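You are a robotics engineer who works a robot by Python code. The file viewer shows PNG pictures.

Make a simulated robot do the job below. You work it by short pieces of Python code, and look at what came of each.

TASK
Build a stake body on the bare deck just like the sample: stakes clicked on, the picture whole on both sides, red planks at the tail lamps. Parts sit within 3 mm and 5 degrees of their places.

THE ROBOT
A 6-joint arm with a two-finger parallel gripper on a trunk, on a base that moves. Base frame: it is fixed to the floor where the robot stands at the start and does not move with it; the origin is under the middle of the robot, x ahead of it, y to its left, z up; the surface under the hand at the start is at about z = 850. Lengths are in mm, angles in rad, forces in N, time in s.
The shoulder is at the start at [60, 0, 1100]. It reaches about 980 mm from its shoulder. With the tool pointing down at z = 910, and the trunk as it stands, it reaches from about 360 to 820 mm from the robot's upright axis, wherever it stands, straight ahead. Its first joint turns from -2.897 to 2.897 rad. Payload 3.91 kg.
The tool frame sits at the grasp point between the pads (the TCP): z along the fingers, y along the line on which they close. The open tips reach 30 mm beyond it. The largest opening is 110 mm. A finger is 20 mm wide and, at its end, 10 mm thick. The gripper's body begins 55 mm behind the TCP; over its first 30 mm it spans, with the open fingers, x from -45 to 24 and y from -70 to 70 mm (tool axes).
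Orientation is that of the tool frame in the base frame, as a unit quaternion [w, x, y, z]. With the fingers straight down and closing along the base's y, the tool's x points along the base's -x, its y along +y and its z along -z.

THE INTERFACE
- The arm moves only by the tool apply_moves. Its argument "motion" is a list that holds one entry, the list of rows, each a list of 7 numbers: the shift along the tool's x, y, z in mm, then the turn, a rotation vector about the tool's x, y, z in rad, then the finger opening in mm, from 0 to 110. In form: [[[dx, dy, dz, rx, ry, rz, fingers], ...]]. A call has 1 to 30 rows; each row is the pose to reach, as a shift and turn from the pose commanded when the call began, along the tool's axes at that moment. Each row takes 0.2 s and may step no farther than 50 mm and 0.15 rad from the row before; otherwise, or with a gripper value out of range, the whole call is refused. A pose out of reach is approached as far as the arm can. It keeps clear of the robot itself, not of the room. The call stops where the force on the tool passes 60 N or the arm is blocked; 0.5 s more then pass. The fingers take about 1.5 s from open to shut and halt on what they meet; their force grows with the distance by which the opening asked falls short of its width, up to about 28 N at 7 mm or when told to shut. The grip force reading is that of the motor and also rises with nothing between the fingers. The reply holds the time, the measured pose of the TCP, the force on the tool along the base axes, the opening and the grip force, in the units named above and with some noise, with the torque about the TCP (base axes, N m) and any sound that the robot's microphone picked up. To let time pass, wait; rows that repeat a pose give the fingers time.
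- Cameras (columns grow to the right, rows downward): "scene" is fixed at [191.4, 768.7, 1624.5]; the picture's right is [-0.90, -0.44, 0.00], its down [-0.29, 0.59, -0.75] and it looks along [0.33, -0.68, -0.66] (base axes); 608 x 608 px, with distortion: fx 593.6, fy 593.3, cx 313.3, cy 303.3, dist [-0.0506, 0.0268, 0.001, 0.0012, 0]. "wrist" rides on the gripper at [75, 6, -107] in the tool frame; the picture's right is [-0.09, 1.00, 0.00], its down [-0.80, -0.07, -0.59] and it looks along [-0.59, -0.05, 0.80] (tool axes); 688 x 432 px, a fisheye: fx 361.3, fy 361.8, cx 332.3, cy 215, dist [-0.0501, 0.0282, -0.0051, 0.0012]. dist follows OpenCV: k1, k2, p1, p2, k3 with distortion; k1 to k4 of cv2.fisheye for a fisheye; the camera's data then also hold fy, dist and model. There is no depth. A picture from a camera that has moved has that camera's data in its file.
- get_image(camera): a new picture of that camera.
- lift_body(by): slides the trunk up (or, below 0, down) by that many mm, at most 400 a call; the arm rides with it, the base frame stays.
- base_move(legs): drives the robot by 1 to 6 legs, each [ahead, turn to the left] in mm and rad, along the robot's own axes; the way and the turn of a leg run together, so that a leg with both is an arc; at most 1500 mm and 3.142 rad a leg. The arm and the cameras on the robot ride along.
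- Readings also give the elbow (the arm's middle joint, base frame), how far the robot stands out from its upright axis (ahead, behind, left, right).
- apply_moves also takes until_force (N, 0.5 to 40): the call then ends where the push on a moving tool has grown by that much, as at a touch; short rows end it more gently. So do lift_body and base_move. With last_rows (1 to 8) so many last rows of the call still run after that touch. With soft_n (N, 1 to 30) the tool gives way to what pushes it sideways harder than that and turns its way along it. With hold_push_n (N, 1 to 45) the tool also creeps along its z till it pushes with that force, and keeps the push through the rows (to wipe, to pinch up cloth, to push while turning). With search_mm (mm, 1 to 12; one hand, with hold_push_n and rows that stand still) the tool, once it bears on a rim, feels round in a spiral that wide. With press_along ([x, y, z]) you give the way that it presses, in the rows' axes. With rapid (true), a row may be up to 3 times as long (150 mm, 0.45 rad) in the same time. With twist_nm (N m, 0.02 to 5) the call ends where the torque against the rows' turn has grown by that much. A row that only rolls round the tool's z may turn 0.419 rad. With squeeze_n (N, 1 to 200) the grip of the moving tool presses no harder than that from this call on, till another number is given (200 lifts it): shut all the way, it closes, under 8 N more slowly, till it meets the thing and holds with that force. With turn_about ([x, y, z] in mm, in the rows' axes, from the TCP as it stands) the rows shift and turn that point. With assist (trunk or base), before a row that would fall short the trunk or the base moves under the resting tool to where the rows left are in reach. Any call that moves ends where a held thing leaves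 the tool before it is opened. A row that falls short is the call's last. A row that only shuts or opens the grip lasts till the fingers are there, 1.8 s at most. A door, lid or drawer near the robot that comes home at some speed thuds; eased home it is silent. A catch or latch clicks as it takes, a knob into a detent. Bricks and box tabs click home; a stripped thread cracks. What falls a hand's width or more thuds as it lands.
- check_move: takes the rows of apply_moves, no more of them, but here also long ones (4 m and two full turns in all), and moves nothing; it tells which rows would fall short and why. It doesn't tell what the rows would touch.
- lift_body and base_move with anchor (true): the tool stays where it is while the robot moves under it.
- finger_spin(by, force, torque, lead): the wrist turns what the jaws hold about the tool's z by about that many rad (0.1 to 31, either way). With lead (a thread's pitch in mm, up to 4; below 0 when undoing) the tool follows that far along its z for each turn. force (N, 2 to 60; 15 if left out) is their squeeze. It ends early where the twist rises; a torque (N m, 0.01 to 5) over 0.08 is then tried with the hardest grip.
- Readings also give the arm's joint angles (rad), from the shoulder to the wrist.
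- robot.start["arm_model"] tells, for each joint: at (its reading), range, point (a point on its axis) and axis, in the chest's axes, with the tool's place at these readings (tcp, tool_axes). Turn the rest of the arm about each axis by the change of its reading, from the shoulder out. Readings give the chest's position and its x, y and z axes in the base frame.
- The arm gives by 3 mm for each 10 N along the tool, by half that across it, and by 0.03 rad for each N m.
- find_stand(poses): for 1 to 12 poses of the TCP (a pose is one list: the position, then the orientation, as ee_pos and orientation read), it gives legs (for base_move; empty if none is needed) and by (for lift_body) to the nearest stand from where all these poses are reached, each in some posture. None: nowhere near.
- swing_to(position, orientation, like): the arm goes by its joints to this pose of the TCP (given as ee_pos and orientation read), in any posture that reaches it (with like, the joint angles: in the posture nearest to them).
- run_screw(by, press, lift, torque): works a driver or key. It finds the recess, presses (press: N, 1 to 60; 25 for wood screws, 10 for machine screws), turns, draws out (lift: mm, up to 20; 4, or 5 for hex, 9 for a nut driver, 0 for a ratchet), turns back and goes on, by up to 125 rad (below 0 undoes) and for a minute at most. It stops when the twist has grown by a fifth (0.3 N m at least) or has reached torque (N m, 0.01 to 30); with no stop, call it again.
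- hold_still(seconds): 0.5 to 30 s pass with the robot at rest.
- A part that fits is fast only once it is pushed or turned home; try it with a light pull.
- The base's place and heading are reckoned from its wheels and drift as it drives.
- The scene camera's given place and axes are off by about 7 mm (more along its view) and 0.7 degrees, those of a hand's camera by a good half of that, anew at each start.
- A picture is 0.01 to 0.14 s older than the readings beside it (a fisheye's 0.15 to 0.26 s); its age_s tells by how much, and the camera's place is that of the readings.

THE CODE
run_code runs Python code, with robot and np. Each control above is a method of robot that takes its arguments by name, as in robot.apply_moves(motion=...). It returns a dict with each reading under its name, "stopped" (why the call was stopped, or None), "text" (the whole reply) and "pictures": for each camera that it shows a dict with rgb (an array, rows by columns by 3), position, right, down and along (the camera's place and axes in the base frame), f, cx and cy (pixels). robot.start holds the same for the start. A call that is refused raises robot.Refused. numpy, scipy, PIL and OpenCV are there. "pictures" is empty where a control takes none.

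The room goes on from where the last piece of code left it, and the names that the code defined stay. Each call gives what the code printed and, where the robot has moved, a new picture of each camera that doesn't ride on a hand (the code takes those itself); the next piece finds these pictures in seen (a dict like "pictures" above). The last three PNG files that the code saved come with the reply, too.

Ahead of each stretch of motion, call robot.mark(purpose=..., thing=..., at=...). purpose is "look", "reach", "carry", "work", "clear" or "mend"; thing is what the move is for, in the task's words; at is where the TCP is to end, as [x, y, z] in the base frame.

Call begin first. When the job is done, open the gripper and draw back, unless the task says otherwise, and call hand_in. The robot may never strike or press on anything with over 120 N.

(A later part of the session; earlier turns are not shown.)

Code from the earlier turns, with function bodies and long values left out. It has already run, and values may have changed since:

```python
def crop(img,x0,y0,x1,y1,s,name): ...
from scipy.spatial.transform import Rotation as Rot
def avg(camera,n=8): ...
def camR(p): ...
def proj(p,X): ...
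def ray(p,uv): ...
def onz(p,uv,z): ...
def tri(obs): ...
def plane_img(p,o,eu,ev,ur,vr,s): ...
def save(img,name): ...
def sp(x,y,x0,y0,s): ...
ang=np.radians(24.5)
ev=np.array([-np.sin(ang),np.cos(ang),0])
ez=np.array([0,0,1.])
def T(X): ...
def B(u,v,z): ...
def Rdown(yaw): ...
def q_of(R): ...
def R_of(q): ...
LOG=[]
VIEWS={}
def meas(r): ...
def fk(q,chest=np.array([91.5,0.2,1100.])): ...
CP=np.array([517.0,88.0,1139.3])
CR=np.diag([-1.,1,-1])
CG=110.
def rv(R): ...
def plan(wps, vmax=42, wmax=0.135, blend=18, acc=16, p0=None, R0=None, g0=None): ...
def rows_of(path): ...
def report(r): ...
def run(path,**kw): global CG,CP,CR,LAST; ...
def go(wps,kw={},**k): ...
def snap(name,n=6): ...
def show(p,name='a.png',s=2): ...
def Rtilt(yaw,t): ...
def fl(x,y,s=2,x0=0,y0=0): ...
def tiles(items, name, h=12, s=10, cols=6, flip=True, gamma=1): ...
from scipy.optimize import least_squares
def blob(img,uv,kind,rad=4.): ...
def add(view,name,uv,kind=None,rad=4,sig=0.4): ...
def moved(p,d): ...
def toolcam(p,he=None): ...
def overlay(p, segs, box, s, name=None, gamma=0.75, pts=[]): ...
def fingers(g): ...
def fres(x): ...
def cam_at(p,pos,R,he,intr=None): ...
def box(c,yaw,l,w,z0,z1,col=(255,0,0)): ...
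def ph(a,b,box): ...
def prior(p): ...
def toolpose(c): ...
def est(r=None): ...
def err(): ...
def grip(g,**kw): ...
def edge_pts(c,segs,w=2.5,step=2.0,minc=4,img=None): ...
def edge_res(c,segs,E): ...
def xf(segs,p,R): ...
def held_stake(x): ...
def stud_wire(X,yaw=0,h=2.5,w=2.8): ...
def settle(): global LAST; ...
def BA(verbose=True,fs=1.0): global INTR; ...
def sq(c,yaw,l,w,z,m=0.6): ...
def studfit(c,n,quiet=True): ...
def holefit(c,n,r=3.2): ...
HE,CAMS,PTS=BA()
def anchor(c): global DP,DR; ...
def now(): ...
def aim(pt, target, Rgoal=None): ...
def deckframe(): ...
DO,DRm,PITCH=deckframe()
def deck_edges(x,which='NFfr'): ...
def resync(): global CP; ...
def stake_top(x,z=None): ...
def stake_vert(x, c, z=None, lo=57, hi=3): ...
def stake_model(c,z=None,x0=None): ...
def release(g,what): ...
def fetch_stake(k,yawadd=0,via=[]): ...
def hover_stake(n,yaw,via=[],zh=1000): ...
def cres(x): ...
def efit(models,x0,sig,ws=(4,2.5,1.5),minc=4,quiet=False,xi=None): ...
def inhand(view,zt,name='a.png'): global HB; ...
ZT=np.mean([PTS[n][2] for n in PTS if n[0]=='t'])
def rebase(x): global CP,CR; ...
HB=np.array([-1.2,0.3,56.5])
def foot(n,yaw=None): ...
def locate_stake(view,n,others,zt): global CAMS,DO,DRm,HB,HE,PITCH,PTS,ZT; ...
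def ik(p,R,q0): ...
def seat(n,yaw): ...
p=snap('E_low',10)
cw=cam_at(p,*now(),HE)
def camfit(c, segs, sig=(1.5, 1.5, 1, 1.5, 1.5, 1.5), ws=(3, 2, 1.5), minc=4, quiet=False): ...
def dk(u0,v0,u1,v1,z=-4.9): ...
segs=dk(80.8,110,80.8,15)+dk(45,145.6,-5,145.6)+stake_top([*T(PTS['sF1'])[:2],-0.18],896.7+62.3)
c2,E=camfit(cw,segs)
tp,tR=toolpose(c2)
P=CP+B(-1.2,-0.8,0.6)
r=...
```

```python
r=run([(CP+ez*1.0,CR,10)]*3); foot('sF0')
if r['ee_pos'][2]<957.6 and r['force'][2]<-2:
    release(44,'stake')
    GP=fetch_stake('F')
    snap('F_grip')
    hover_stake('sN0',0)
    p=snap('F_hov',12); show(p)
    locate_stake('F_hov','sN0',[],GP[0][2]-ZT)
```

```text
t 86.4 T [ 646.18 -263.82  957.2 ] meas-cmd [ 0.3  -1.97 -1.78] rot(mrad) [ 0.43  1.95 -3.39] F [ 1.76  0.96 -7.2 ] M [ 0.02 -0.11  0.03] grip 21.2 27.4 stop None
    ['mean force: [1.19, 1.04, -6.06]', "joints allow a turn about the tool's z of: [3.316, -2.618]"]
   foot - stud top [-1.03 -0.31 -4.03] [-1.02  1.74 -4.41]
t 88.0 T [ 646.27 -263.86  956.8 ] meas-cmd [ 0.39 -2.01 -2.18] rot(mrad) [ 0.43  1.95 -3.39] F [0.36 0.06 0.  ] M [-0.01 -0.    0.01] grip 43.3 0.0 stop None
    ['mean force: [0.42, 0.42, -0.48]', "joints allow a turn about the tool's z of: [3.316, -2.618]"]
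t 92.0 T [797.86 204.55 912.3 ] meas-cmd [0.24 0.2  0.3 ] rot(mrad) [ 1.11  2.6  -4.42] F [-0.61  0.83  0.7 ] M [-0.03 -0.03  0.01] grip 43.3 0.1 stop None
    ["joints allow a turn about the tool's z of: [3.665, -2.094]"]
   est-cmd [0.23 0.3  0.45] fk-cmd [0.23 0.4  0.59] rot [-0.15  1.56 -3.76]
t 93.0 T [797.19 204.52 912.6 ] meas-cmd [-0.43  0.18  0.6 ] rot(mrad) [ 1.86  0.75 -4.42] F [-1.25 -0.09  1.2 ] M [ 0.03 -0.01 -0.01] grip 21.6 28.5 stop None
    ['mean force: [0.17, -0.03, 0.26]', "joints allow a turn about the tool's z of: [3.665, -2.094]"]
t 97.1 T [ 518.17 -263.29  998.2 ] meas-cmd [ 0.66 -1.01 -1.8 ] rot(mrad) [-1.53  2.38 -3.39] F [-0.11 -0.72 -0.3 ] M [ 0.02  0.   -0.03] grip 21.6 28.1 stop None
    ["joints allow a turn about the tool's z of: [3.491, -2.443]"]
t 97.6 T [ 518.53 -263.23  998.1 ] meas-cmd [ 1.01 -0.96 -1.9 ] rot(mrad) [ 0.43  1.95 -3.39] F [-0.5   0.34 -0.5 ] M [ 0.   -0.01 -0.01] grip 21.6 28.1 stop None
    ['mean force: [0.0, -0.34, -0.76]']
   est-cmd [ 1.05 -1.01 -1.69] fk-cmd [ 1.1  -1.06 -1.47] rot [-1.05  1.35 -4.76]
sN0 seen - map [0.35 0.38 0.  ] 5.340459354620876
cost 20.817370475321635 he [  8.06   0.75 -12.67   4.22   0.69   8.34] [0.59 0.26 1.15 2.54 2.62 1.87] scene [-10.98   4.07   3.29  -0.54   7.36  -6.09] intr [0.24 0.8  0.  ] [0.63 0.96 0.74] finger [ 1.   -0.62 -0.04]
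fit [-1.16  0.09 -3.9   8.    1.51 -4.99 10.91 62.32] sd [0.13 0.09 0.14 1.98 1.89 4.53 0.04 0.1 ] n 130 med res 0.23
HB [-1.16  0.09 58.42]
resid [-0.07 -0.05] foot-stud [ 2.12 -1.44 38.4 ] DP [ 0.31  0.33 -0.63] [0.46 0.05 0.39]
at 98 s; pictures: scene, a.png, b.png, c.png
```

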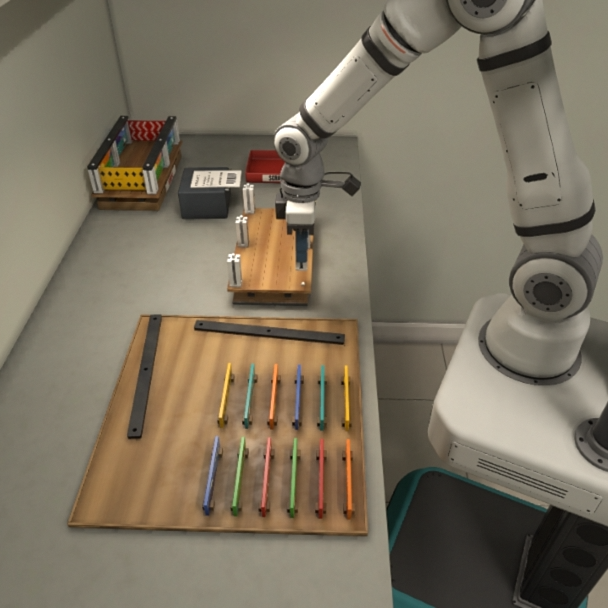

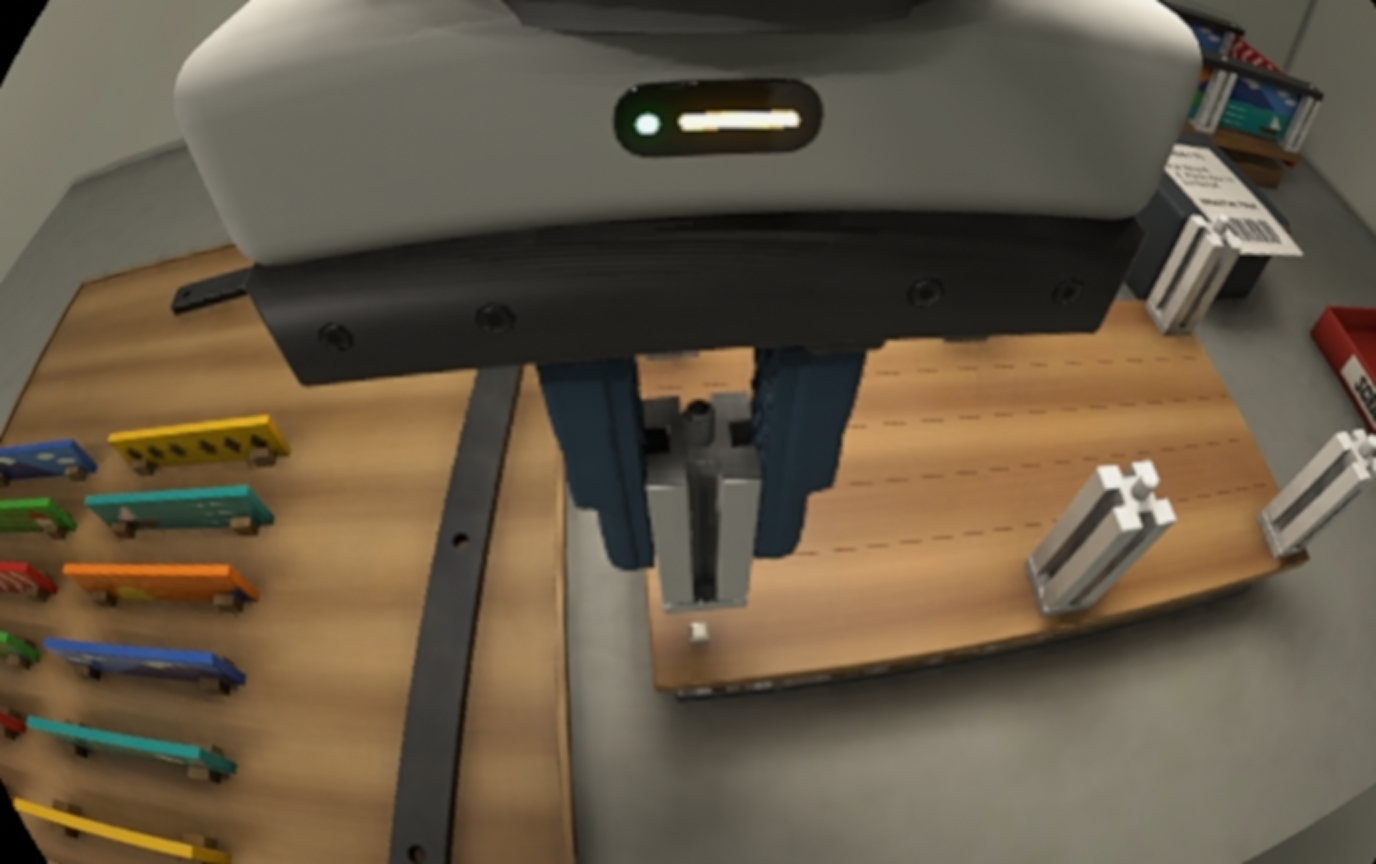

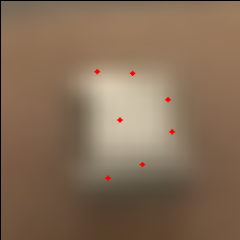

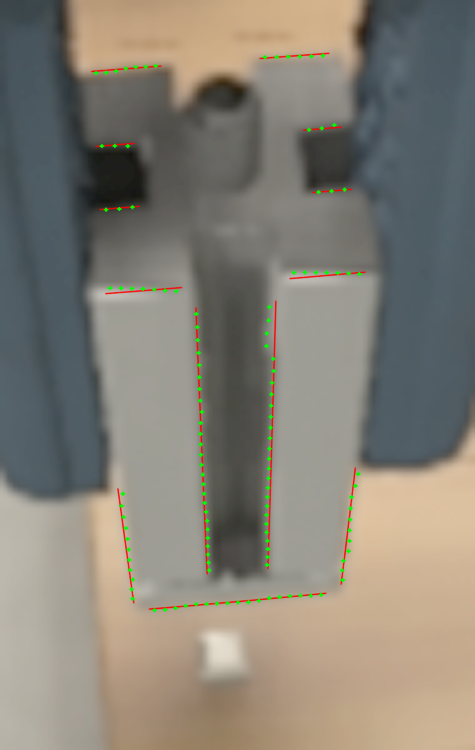

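```python
def tail(path,fr=(0.75,0.95)):
    # ease the last step out over more rows
    a=path[-2] if len(path)>1 else (CP,CR,CG); b=path[-1]
    mid=[(a[0]+(b[0]-a[0])*f,Rot.from_rotvec(f*rv(b[1]@a[1].T)).as_matrix()@a[1],b[2]) for f in fr]
    return path[:-1]+mid+[b]
n='sN0'; Rg=Rdown(np.radians(-0.18))
P,_=aim(HB,PTS[n]+ez*4,Rg)
run(tail(plan([(P,Rg,10)],vmax=20,acc=9))); foot(n)
p=snap('F_low',10); cw=cam_at(p,*now(),HE)
segs=dk(-80.9,140,-80.9,20)+dk(-10,145.6,40,145.6)+stake_top([*T(PTS['sN1'])[:2],-0.18],896.7+62.3)
c2,E=camfit(cw,segs)
tp,tR=toolpose(c2); print(T(tp+tR@HB-PTS[n]))
overlay(c2,segs+xf(held_stake([*HB[:2],HB[2]-62.3,5,0,0,10.92,62.3]),tp,tR),(280,150,688,432),3,'a.png',0.8,E)
```

```text
t 98.8 T [ 516.22 -261.3   964.1 ] meas-cmd [ 0.9  -0.39 -1.5 ] rot(mrad) [ 0.43  1.95 -3.39] F [0.45 0.02 0.  ] M [ 0.04 -0.02 -0.02] grip 21.6 27.4 stop None
    ["joints allow a turn about the tool's z of: [3.491, -2.443]"]
   foot - stud top [-0.34  0.9   4.85] [-0.89  1.1  -4.66]
fit [ 0.53  0.94  0.32  1.79 -0.54 -2.09] sd [0.14 0.18 0.2  1.24 1.37 1.04] n 155 med res 0.14
[0.6  1.61 5.16]
at 99 s; pictures: scene, a.png
```

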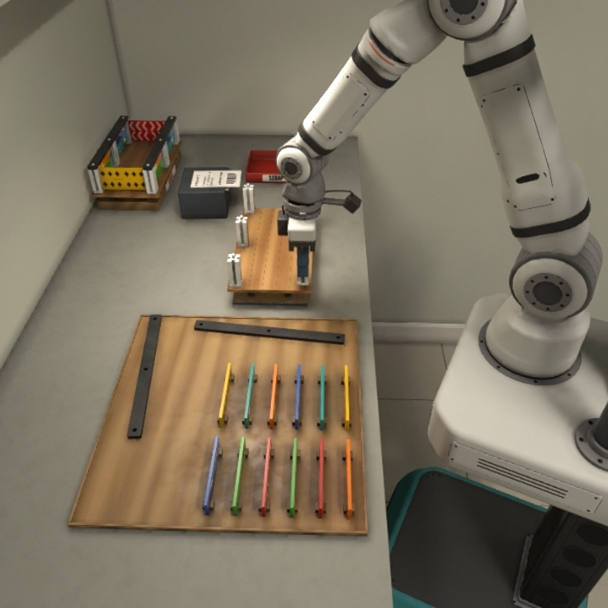

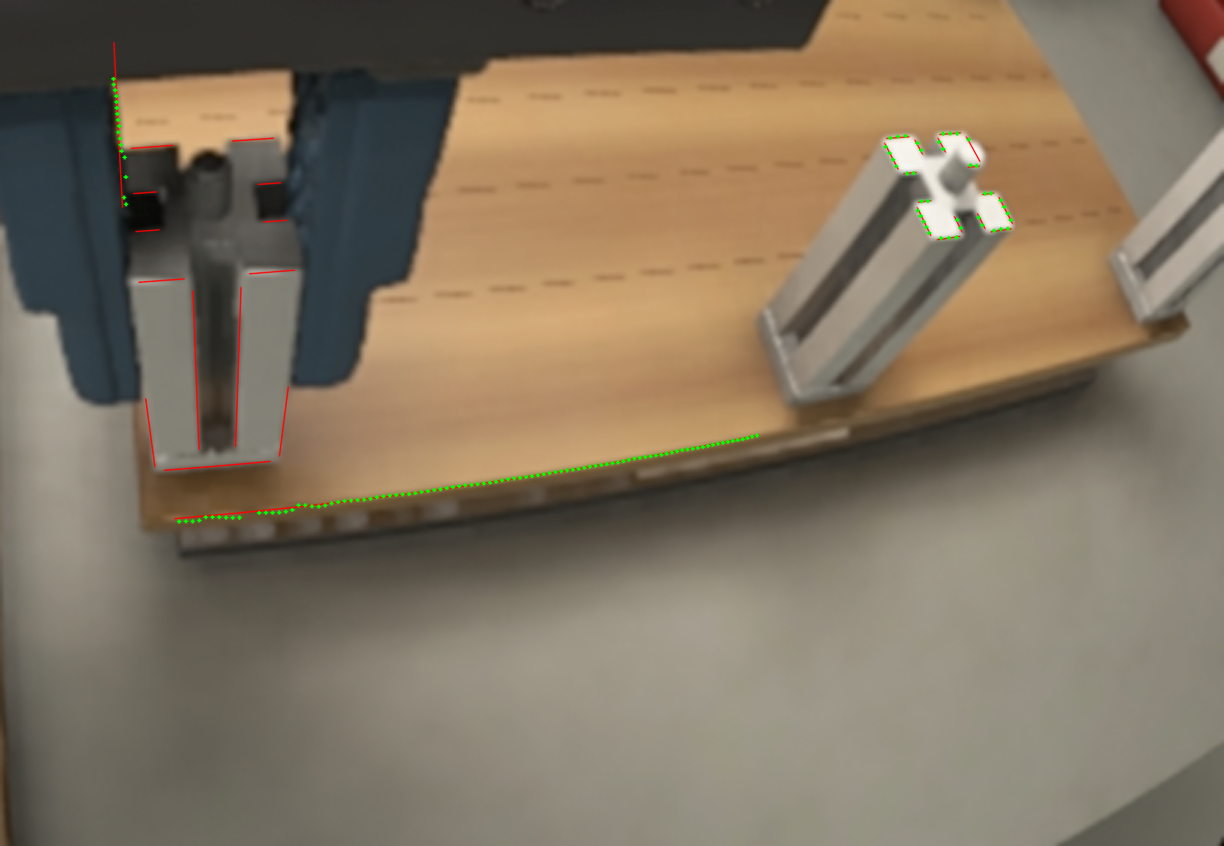

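```python
segs=dk(-80.9,110,-80.9,20)+dk(-79,145.6,-68,145.6)+stake_top([*T(PTS['sN1'])[:2],-0.18],896.7+62.3)
c2,E=camfit(cw,segs,sig=(1.5,1.5,0.5,1,1,1))
tp,tR=toolpose(c2); d=tp+tR@HB-PTS[n]; print(T(d))
dd=0.7*d+0.3*B(-0.34,0.9,4.85)
P=CP-np.array([dd[0],dd[1],dd[2]-2])
robot.mark(purpose='work',thing='click the stake onto its stud',at=(P-ez*7).tolist())
r=run([(P,CR,10)]+[(P-ez*d,CR,10) for d in (1.2,2.4,3.6,4.8,6,7.2,8.4,9.6,10.8,12)],until_force=8); d=foot(n)
if r['stopped']: resync()
if 'snap' in r['text'] and r['stopped'] and r['ee_pos'][2]-HB[2]<898.8:
    r=run([(CP+ez*d,CR,10) for d in (0.9,1.8,1.8,1.8)]); foot(n)
```

```text
fit [ 0.82  0.53 -0.25  0.66 -0.28 -0.6 ] sd [0.12 0.11 0.15 0.9  0.96 0.81] n 122 med res 0.1
[0.65 1.06 4.6 ]
t 101.3 T [ 516.78 -262.    955.3 ] meas-cmd [ 1.81 -0.08  4.38] rot(mrad) [-0.85 -3.91 -5.35] F [ 3.32  1.01 -2.  ] M [-0.04 -0.04  0.08] grip 21.6 28.3 stop stopped in row 10: the force on the tool changed by as much as was asked; the commanded pose now lies on the row's line, as far along as the tool got
    ["joints allow a turn about the tool's z of: [3.491, -2.443]", 'heard: snap', "stopped in row 10: the force on the tool changed by as much as was asked; the commanded pose now lies on the row's line, as far along as the tool got"]
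   foot - stud top [-0.17 -0.63 -4.44] [ 0.17 -3.97 -4.67]
t 102.2 T [ 516.78 -262.    955.3 ] meas-cmd [ 1.81 -0.08 -1.99] rot(mrad) [-0.85 -3.91 -5.35] F [ 3.02  0.6  -4.4 ] M [-0.04 -0.07 -0.04] grip 21.6 28.2 stop None
    ['mean force: [2.65, 1.71, -4.56]', "joints allow a turn about the tool's z of: [3.491, -2.443]"]
   foot - stud top [-0.17 -0.63 -4.44] [ 0.17 -3.97 -4.67]
at 102 s; pictures: scene
```

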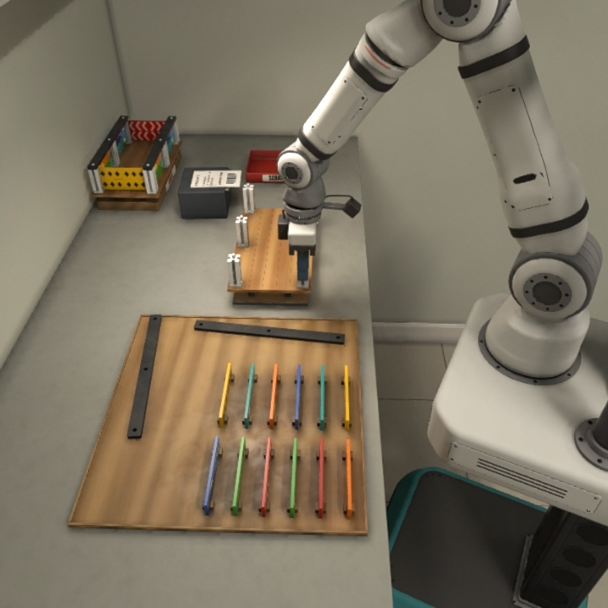

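```python
def plank_top(u,v,yaw,L,t,z,m=2,ends=True):
    Rk=Rot.from_rotvec([0,0,ang+yaw]).as_matrix()
    s=[((sx*t/2,-L/2+m,0),(sx*t/2,L/2-m,0)) for sx in(1,-1)]
    if ends: s+=[((-t/2+.8,sy*L/2,0),(t/2-.8,sy*L/2,0)) for sy in(1,-1)]
    return xf(s,B(u,v,z),Rk)
for nm,(a,b) in {'y far -v':((678,254),(269,418)),'y far +v':((644,478),(111,437))}.items():
    pass
def pl_all(x,rows=(0,1),ks=range(6)):
    return sum([plank_top(x[0]+x[1]*k,x[2]+x[3]*r+x[8]*k,x[4]/1000,x[5],x[6],x[7]) for r in rows for k in ks],[])
x0=[437,39.6,-1,151,0,118,5,882,0]
overlay(CAMS['F_hov'],pl_all(x0),(0,195,160,432),5,'a.png',0.8)
overlay(CAMS['scene'],pl_all(x0),(195,355,360,525),6,'b.png',0.8)
overlay(CAMS['A_pre'],pl_all(x0,(0,)),(200,165,500,300),4,'c.png',0.8)
```

```text
at 102 s; pictures: a.png, b.png, c.png
```

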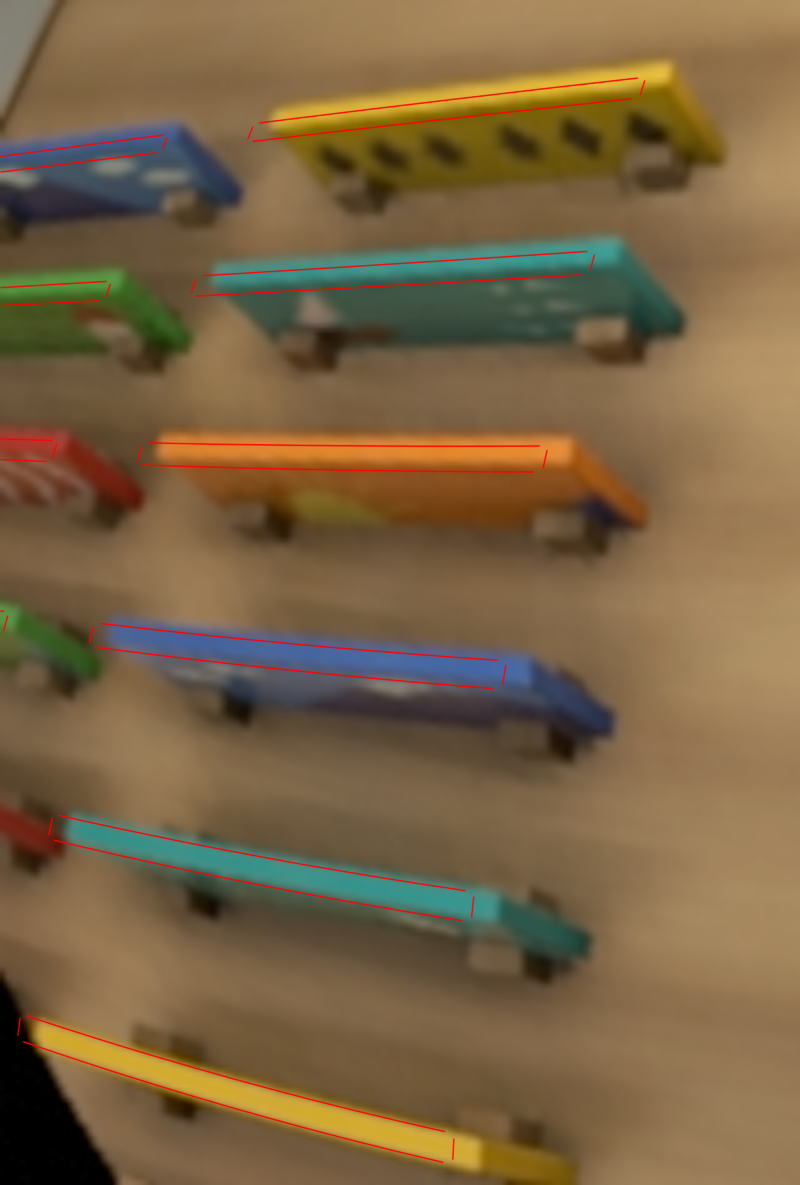

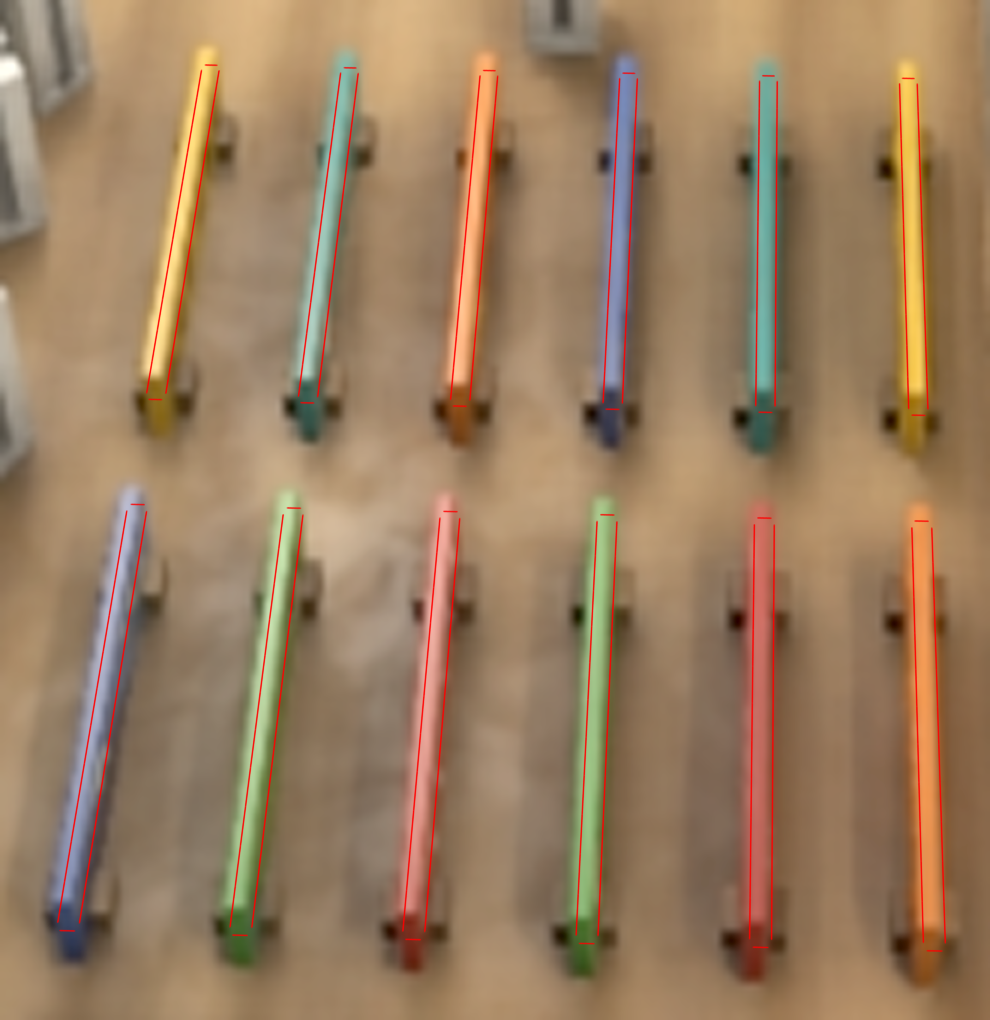

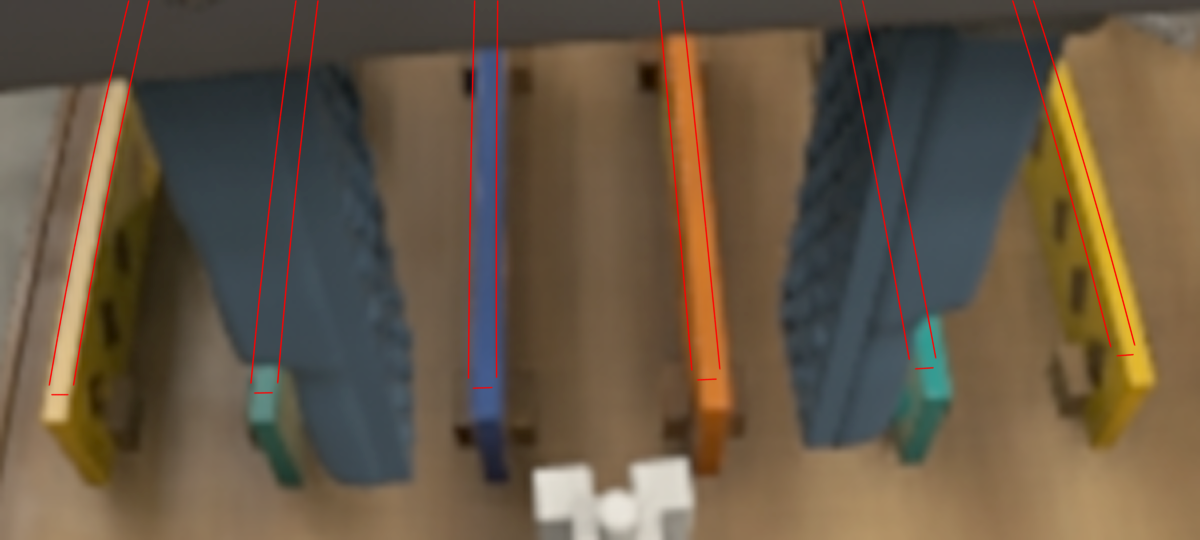

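```python
def pl_sel(x,items):
    return sum([plank_top(x[0]+x[1]*k,x[2]+x[3]*r+x[8]*k,x[4]/1000,x[5],x[6],x[7]) for r,k in items],[])
al=[(r,k) for r in (0,1) for k in range(6)]
mods=[(CAMS['F_hov'],lambda x:pl_sel(x,[(0,k) for k in range(6)])),(CAMS['scene'],lambda x:pl_sel(x,al)),(CAMS['A_pre'],lambda x:pl_sel(x,[(0,0),(0,2),(0,3),(0,5)])),(CAMS['E_hov'],lambda x:pl_sel(x,[(0,4),(0,5)]))]
xp,E=efit(mods,[437.5,39.9,-6.5,150,0,117,4.6,882.5,0],[2,.5,3,2,5,2,.5,2,.3],ws=(2,1.5,1.2))
overlay(CAMS['A_pre'],pl_all(xp,(0,)),(200,165,500,300),4,'c.png',0.8)
PZ=xp[7]
def pcen(r,k): return np.array([xp[0]+xp[1]*k,xp[2]+xp[3]*r+xp[8]*k])
def face(c,r,k,s=3):
    u,v=pcen(r,k); side=np.sign(T(c['position'])[0]-u)
    im=plane_img(c,B(u+side*2.3,v,PZ),-ev,-ez,(-64,64),(-3,31),s); return (255*(im/255.)**0.75).astype(np.uint8)
rows=[np.hstack([face(CAMS[v],r,k) for v,r in (('w0',1),('w0',0),('F_hov',0))]) for k in range(5,-1,-1)]
save(np.vstack(rows),'a.png')
for v in ('E_grip','F_grip'): show(VIEWS[v],'b.png',1)
```

```text
fit [437.11  40.05  -7.06 151.81  -1.54 117.49   5.06 882.55  -0.15] sd [0.04 0.02 0.21 0.31 0.64 0.24 0.04 0.08 0.06] n 1775 med res 0.2
at 102 s; pictures: c.png, a.png, b.png
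```

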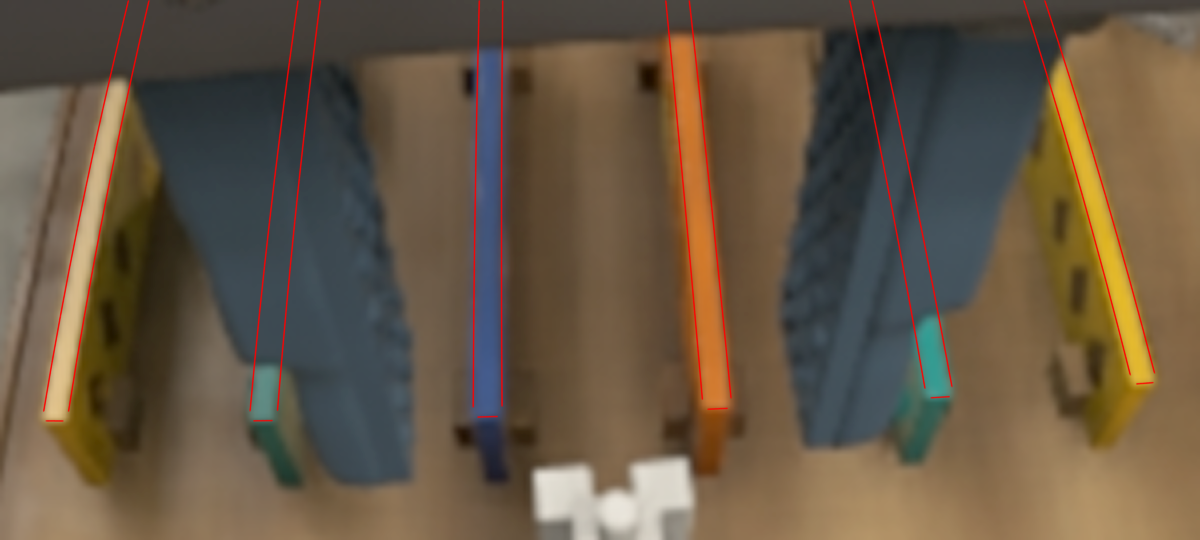

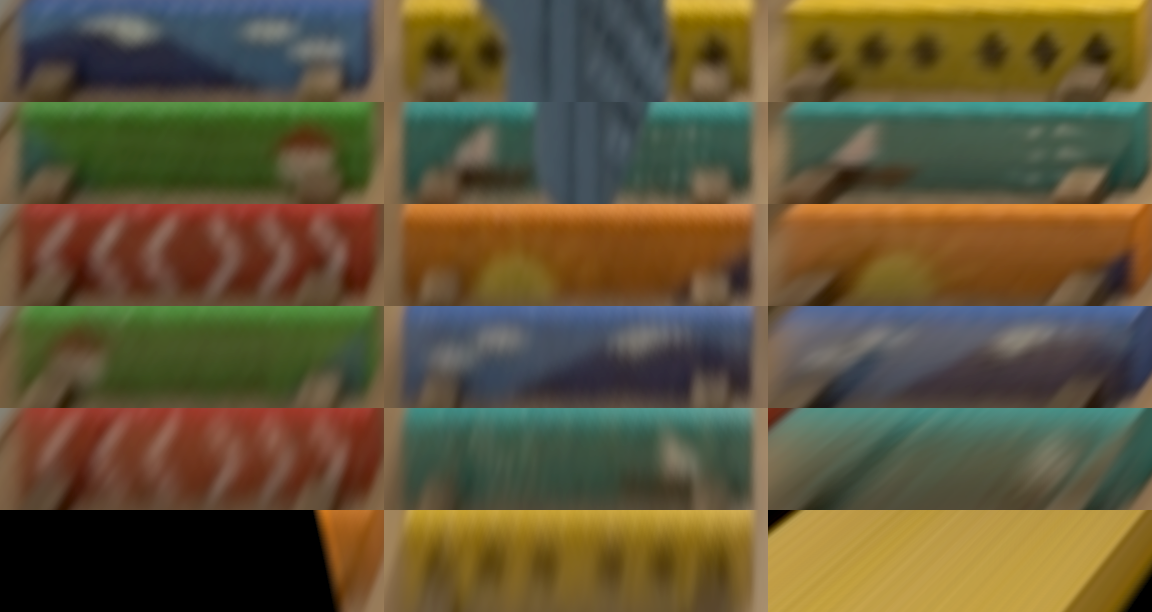

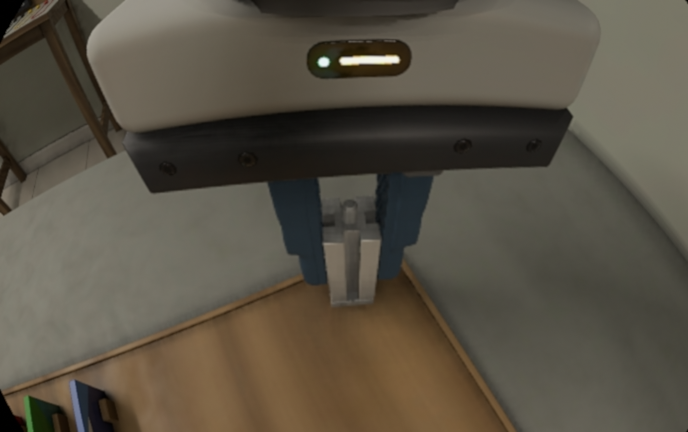

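```python
L=[l for l in LOG if np.linalg.norm(l['r']['force'])<1.6 and not l['r']['stopped']]
s=least_squares(cres,np.zeros(6)); print(T(s.x[:3]),T(s.x[3:]),np.std(s.fun)); rebase(s.x)
ZG=PZ+12
def reach_plank(r,k,yaw,what,zup=1022):
    u,v=pcen(r,k); Rg=Rdown(np.radians(yaw)-0.0015); G=B(u,v,ZG)
    robot.mark(purpose='reach',thing=what,at=G.tolist())
    up=np.array([CP[0],CP[1],zup])
    wps=[(up,CR,CG)]
    # keep the height until clear of the deck, turning on the way
    tu=T(up); f=float(np.clip((-215-tu[1])/(v-tu[1]),0.05,0.9)); mid=up+(G-up)*f; mid[2]=zup
    dy=rv(Rg@CR.T)
    wps+=[(mid,Rot.from_rotvec(dy*f).as_matrix()@CR,CG),(G+ez*62,Rg,CG),(G,Rg,CG)]
    path=tail(plan(wps,blend=20),(0.8,))
    path=[(p,R,(CG if i<5 else 22)) for i,(p,R,g) in enumerate(path)]
    run(path); err()
release(44,'stake')
reach_plank(0,1,90,'teal plank')
p=snap('t1_pre',8); show(p)
```

```text
[ 0.51 -0.72 -0.19] [-0.12  0.41 -1.86] 1.1438086452781857
t 103.8 T [ 516.78 -262.    955.1 ] meas-cmd [ 1.23  0.49 -2.03] rot(mrad) [-0.31 -2.37 -3.49] F [ 0.09 -0.04 -0.1 ] M [ 0.06  0.02 -0.02] grip 43.6 0.1 stop None
    ['mean force: [0.71, 0.18, -0.12]', "joints allow a turn about the tool's z of: [3.491, -2.443]"]
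t 107.9 T [479.09  -7.34 895.1 ] meas-cmd [ 1.93 -0.13  0.55] rot(mrad) [ 3.37  2.16 -3.03] F [ 0.69 -0.42 -0.2 ] M [ 0.02 -0.01 -0.04] grip 21.4 0.0 stop None
    ["joints allow a turn about the tool's z of: [4.363, -1.571]"]
   est-cmd [ 1.43 -0.76  0.17] fk-cmd [ 0.93 -1.39 -0.21] rot [ 3.73  3.49 -4.76]
at 108 s; pictures: scene, a.png
```

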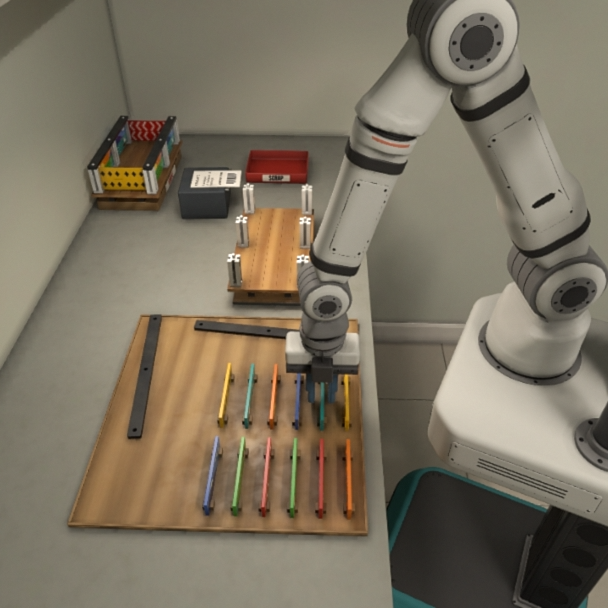

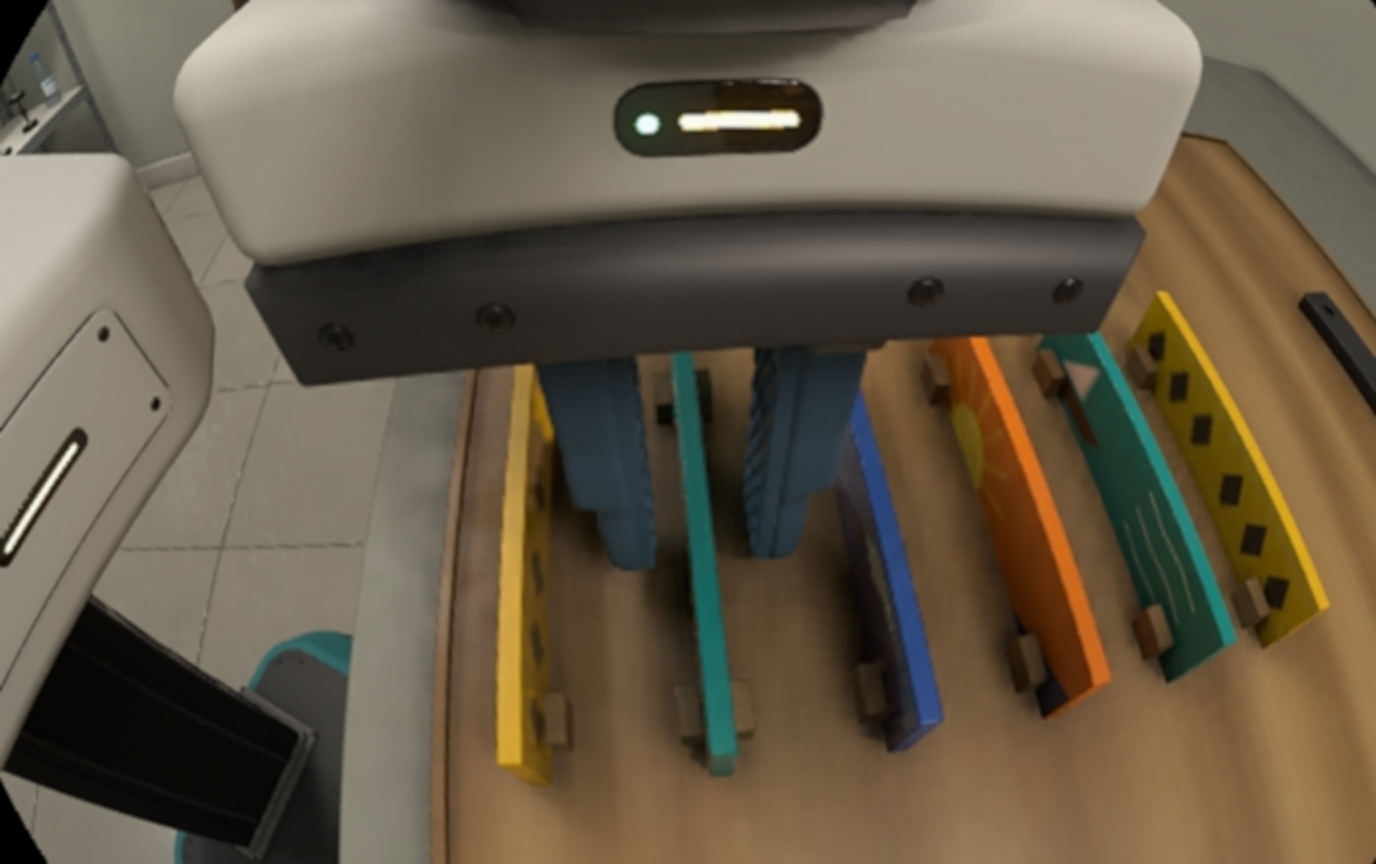

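```python
p=VIEWS['t1_pre']; c=toolcam(p)
def rack_tool(x):
    # x: y of own plank, near end x, top z, yaw, roll, pitch (mrad), L, t, h, pitch of the rack
    y0,xe,z,yw,ro,pi,L,t,h,dp=x; s=[]
    for j,(xa,far) in {1:(-15,0),0:(-35,0),-1:(-10,0),-2:(-30,0),-3:(-40,0),-4:(-56,1)}.items():
        y=y0+j*dp
        s+=[((xa,y+sy*t/2,0),(xe-1.5,y+sy*t/2,0)) for sy in(1,-1)]+[((xe,y-t/2+.8,0),(xe,y+t/2-.8,0)),((xe,y-t/2+.8,h),(xe,y+t/2-.8,h))]
        if j<-1: s+=[((xe,y-t/2,2),(xe,y-t/2,h-2))]
        if far: s+=[((xe-L,y-t/2+.8,0),(xe-L,y+t/2-.8,0)),((xe-L,y+t/2,1),(xe-L,y+t/2,h-8))]
    return xf(s,np.array([0,0,z]),Rot.from_rotvec(np.array([ro,pi,yw])/1000).as_matrix())
xr,E=efit([(c,rack_tool)],[1.4,58,12.3,-4,-3,3,117,5,28,40],[2,2,1,5,3,3,2,.5,2,.05])
overlay(c,rack_tool(xr),(230,135,680,410),3,'a.png',0.8,E[0])
overlay(c,rack_tool(xr),(335,340,385,395),14,'b.png',0.7,E[0])
```

```text
fit [  1.17  57.33  13.11  -4.99   0.6    1.68 115.29   4.9   29.29  40.  ] sd [0.02 0.08 0.17 0.48 0.45 0.88 0.24 0.02 0.69 0.05] n 1063 med res 0.18
at 108 s; pictures: a.png, b.png
```

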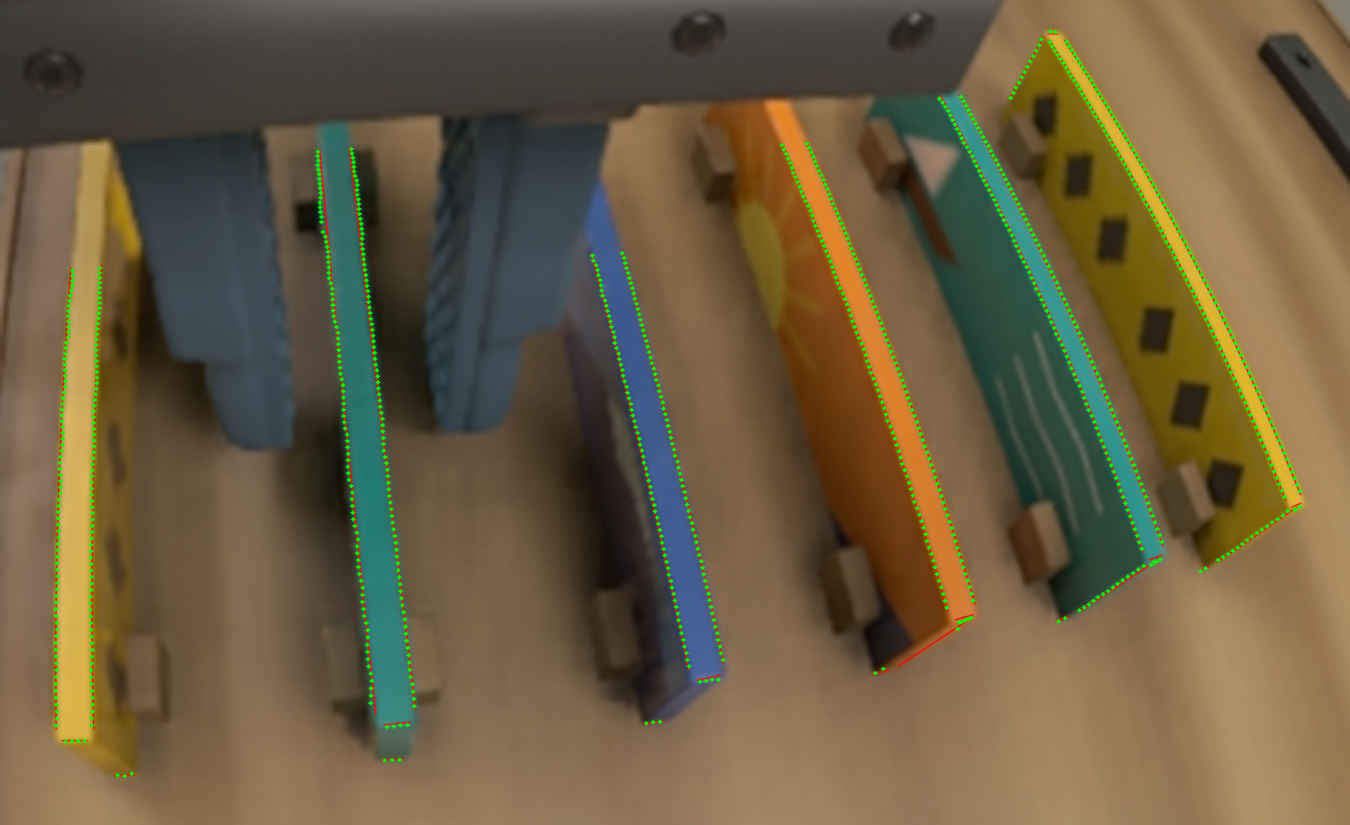

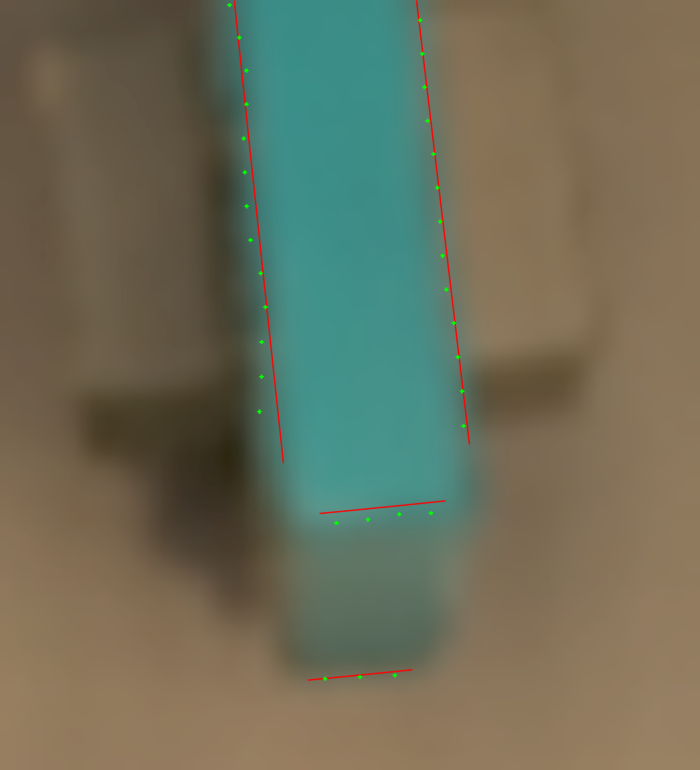

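```python
ZS=896.7+62.3; PL=115.8; PH=28.5
def bay(a,b): 
    c=(PTS['s'+a]+PTS['s'+b])/2; return np.array([c[0],c[1],ZS])
def close_on(dy,dx=0):
    P=CP+CR@np.array([dx,dy,0])
    run([(P,CR,14),(P,CR,0)])
def carry_plank(a,b,yaw,what,PB,turn_via=None):
    # PB: centre of the plank's lower edge in tool axes
    Rp=Rdown(np.radians(yaw-0.18)); H=bay(a,b)+ez*13-Rp@PB
    robot.mark(purpose='carry',thing=what,at=(H-ez*70).tolist())
    p0=CP.copy(); t0=T(p0); tH=T(H); zc=H[2]+16
    y0=np.degrees(np.arctan2(-CR[1,0],-CR[0,0])-ang); y0=(y0+180)%360-180
    def at(f,z):
        q=p0+(H-p0)*f; q[2]=z; return (q,Rdown(np.radians(y0+(yaw-0.18-y0)*f)),0)
    f=float(np.clip((-165-t0[1])/(tH[1]-t0[1]),0.15,0.8))
    wps=[(p0+ez*62,CR,0),at(f,zc),at((f+1)/2,zc),at(1,zc),(H,Rp,0)]
    run(plan(wps,blend=16)); settle()
close_on(xr[0]-0.25)
p=snap('t1_grip',8)
ZP=xr[2]
carry_plank('N1','N2',90,'teal plank to the near rear bay',np.array([xr[1]-PL/2,0.25,ZP+PH]))
p=snap('t1_hov',12); show(p)
```

```text
t 108.9 T [476.72  -8.45 895.3 ] meas-cmd [ 0.47 -1.24  0.75] rot(mrad) [ 3.37  2.16 -1.35] F [ 0.23 -0.22  0.5 ] M [-0.04 -0.04  0.02] grip 4.2 28.1 stop None
    ["joints allow a turn about the tool's z of: [4.363, -1.571]"]
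t 112.6 T [ 516.79 -459.48 1014.2 ] meas-cmd [-0.4  -1.87  0.59] rot(mrad) [1.68 1.08 0.29] F [ 0.07 -0.58 -0.1 ] M [ 0.01 -0.02 -0.03] grip 4.2 28.1 stop None
    ["joints allow a turn about the tool's z of: [5.236, -0.524]"]
t 113.1 T [ 517.02 -459.69 1014.1 ] meas-cmd [-0.17 -2.09  0.49] rot(mrad) [ 1.08 -1.68  0.29] F [-0.36 -0.06  0.  ] M [-0.05 -0.01 -0.03] grip 4.2 28.1 stop None
    ['mean force: [-0.21, -0.25, 0.0]']
   est-cmd [-0.15 -1.38  0.5 ] fk-cmd [-0.13 -0.68  0.5 ] rot [ 0.46 -0.28 -0.92]
at 113 s; pictures: scene, a.png
```

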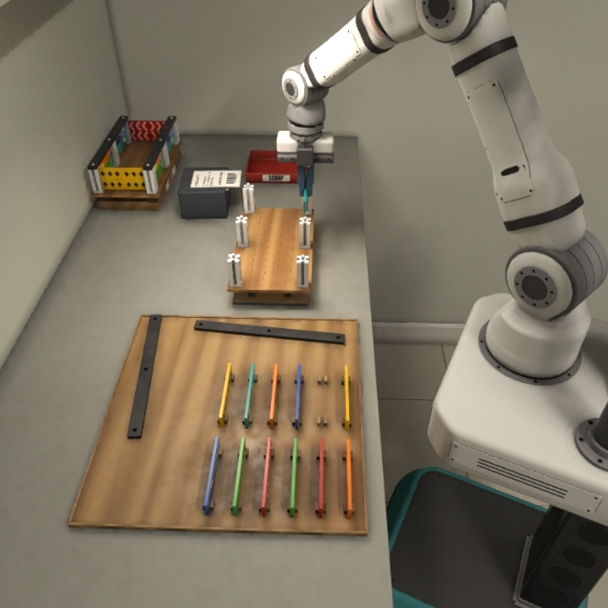

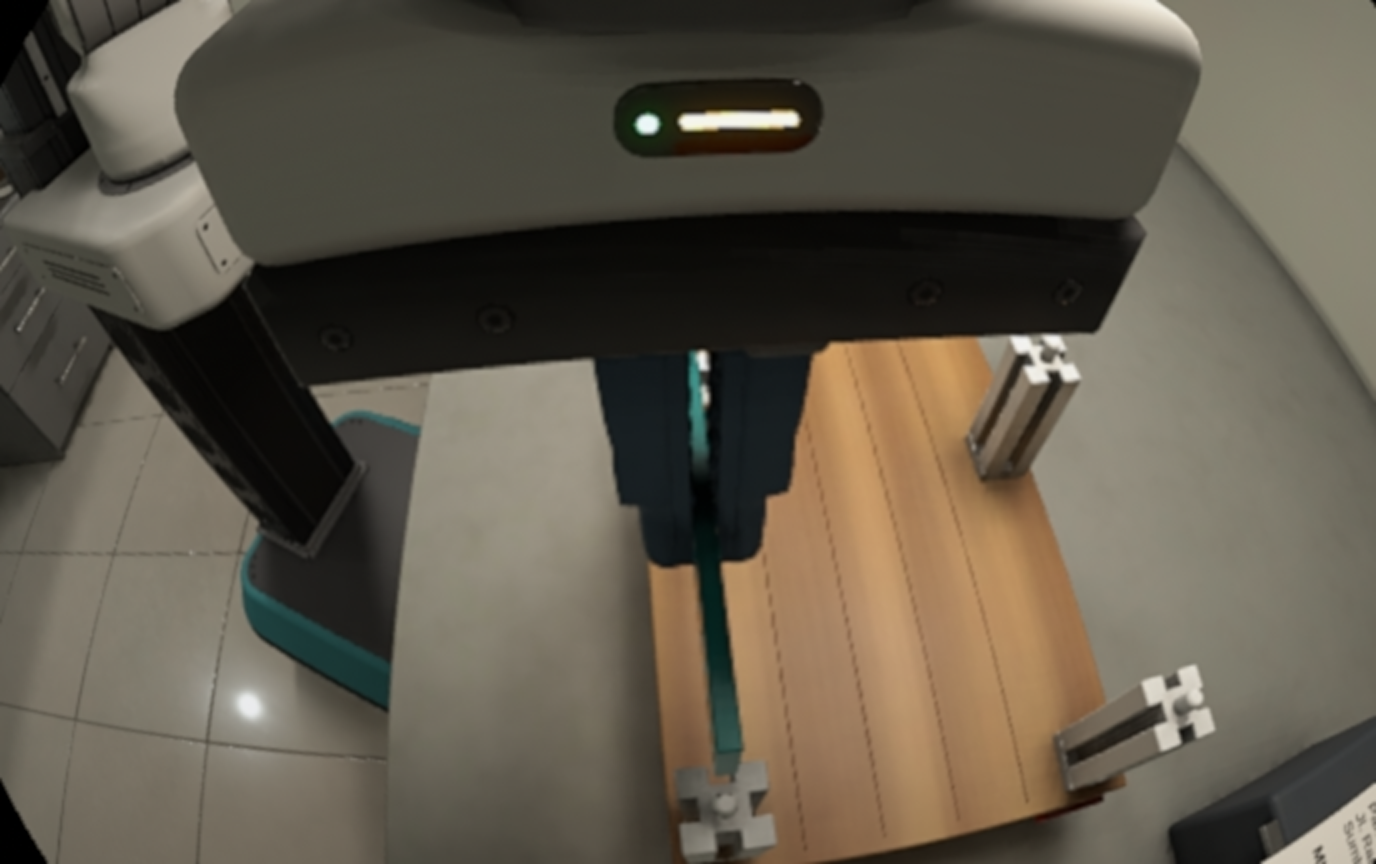

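```python
STK={n:np.array([*T(PTS['s'+n])[:2],-0.18]) for n in ('N0','N1','N2','F0','F1','F2')}
def visible(c,segs):
    # drop edges hidden by the gripper or out of the picture
    out=[]
    for s in segs:
        uv=np.array([687,431])-proj(c,np.array([s[0],s[1]]))
        ok=all(4<a<683 and b<428 and b>max(196-(a-150)*0.066+2,0)*(1 if 118<a<575 else 0.6) and not(292<a<412 and b<290) for a,b in uv)
        if ok: out.append(s)
    return out
def held_plank(x,h=None):
    y0,xe,z,yw,ro,t=x[:6]; h=PH if h is None else h
    s=[((16,sy*t/2,0),(xe-1.5,sy*t/2,0)) for sy in(1,-1)]+[((xe,-t/2+.8,0),(xe,t/2-.8,0)),((xe,-t/2+.8,h),(xe,t/2-.8,h))]+[((xe,sy*t/2,4),(xe,sy*t/2,h-4)) for sy in(1,-1)]
    return xf(s,np.array([0,y0,z]),Rot.from_rotvec(np.array([ro,0,yw])/1000).as_matrix())
p=VIEWS['t1_hov']; cw=cam_at(p,*prior(p),HE)
segs=visible(cw,sum([stake_top(STK[n],ZS) for n in STK],[]))
c2,E=camfit(cw,segs,sig=(1.5,1.5,1,1.5,1.5,2),ws=(4,2.5,1.5,1.2))
tp,tR=toolpose(c2)
xh,E2=efit([(toolcam(p),held_plank)],[0.25,57.5,ZP,0,0,4.9],[1,2,.3,8,5,.2],ws=(3,2,1.2))
pl=xf(held_plank(xh),tp,tR)
a=overlay(c2,segs+pl,(325,350,400,432),10,None,0.8,E+E2[0]); b=overlay(c2,segs,(555,315,630,397),10,None,1,E); save(np.hstack([a,b]),'a.png')
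a=overlay(c2,segs,(485,155,555,225),10,None,1,E); b=overlay(c2,pl,(325,275,395,345),10,None,0.55,E2[0]); save(np.hstack([a,b]),'b.png')
def ends(xh,tp,tR,a,b):
    Rk=Rot.from_rotvec(np.array([xh[4],0,xh[3]])/1000).as_matrix()
    P=[tp+tR@(np.array([0,xh[0],xh[2]])+Rk@np.array([x,0,PH])) for x in (xh[1],xh[1]-PL)]
    A,Bb=B(*STK[a][:2],ZS),B(*STK[b][:2],ZS)
    if np.linalg.norm(P[0]-A)>np.linalg.norm(P[0]-Bb): A,Bb=Bb,A
    e=(A-Bb)/np.linalg.norm(A-Bb); m=(A+Bb)/2; M=np.array([e,np.cross(-ez,e),ez])   # along (tool x), across (tool y), up
    dn=M@(P[0]-m-e*PL/2); df=M@(P[1]-m+e*PL/2)
    print('   near end',dn,' far end',df); return dn,df,M
ends(xh,tp,tR,'N1','N2')
```

```text
fit [ 0.11  0.61 -1.1  -0.15  1.03 -0.9 ] sd [0.1  0.1  0.23 1.19 1.4  0.72] n 133 med res 0.22
fit [ 0.14 57.37 13.1  -2.99 -0.27  5.03] sd [0.1  0.17 0.3  2.67 4.27 0.06] n 103 med res 0.24
   near end [ 1.09 -0.43 12.3 ]  far end [ 1.09 -0.36 12.47]
at 113 s; pictures: a.png, b.png
```

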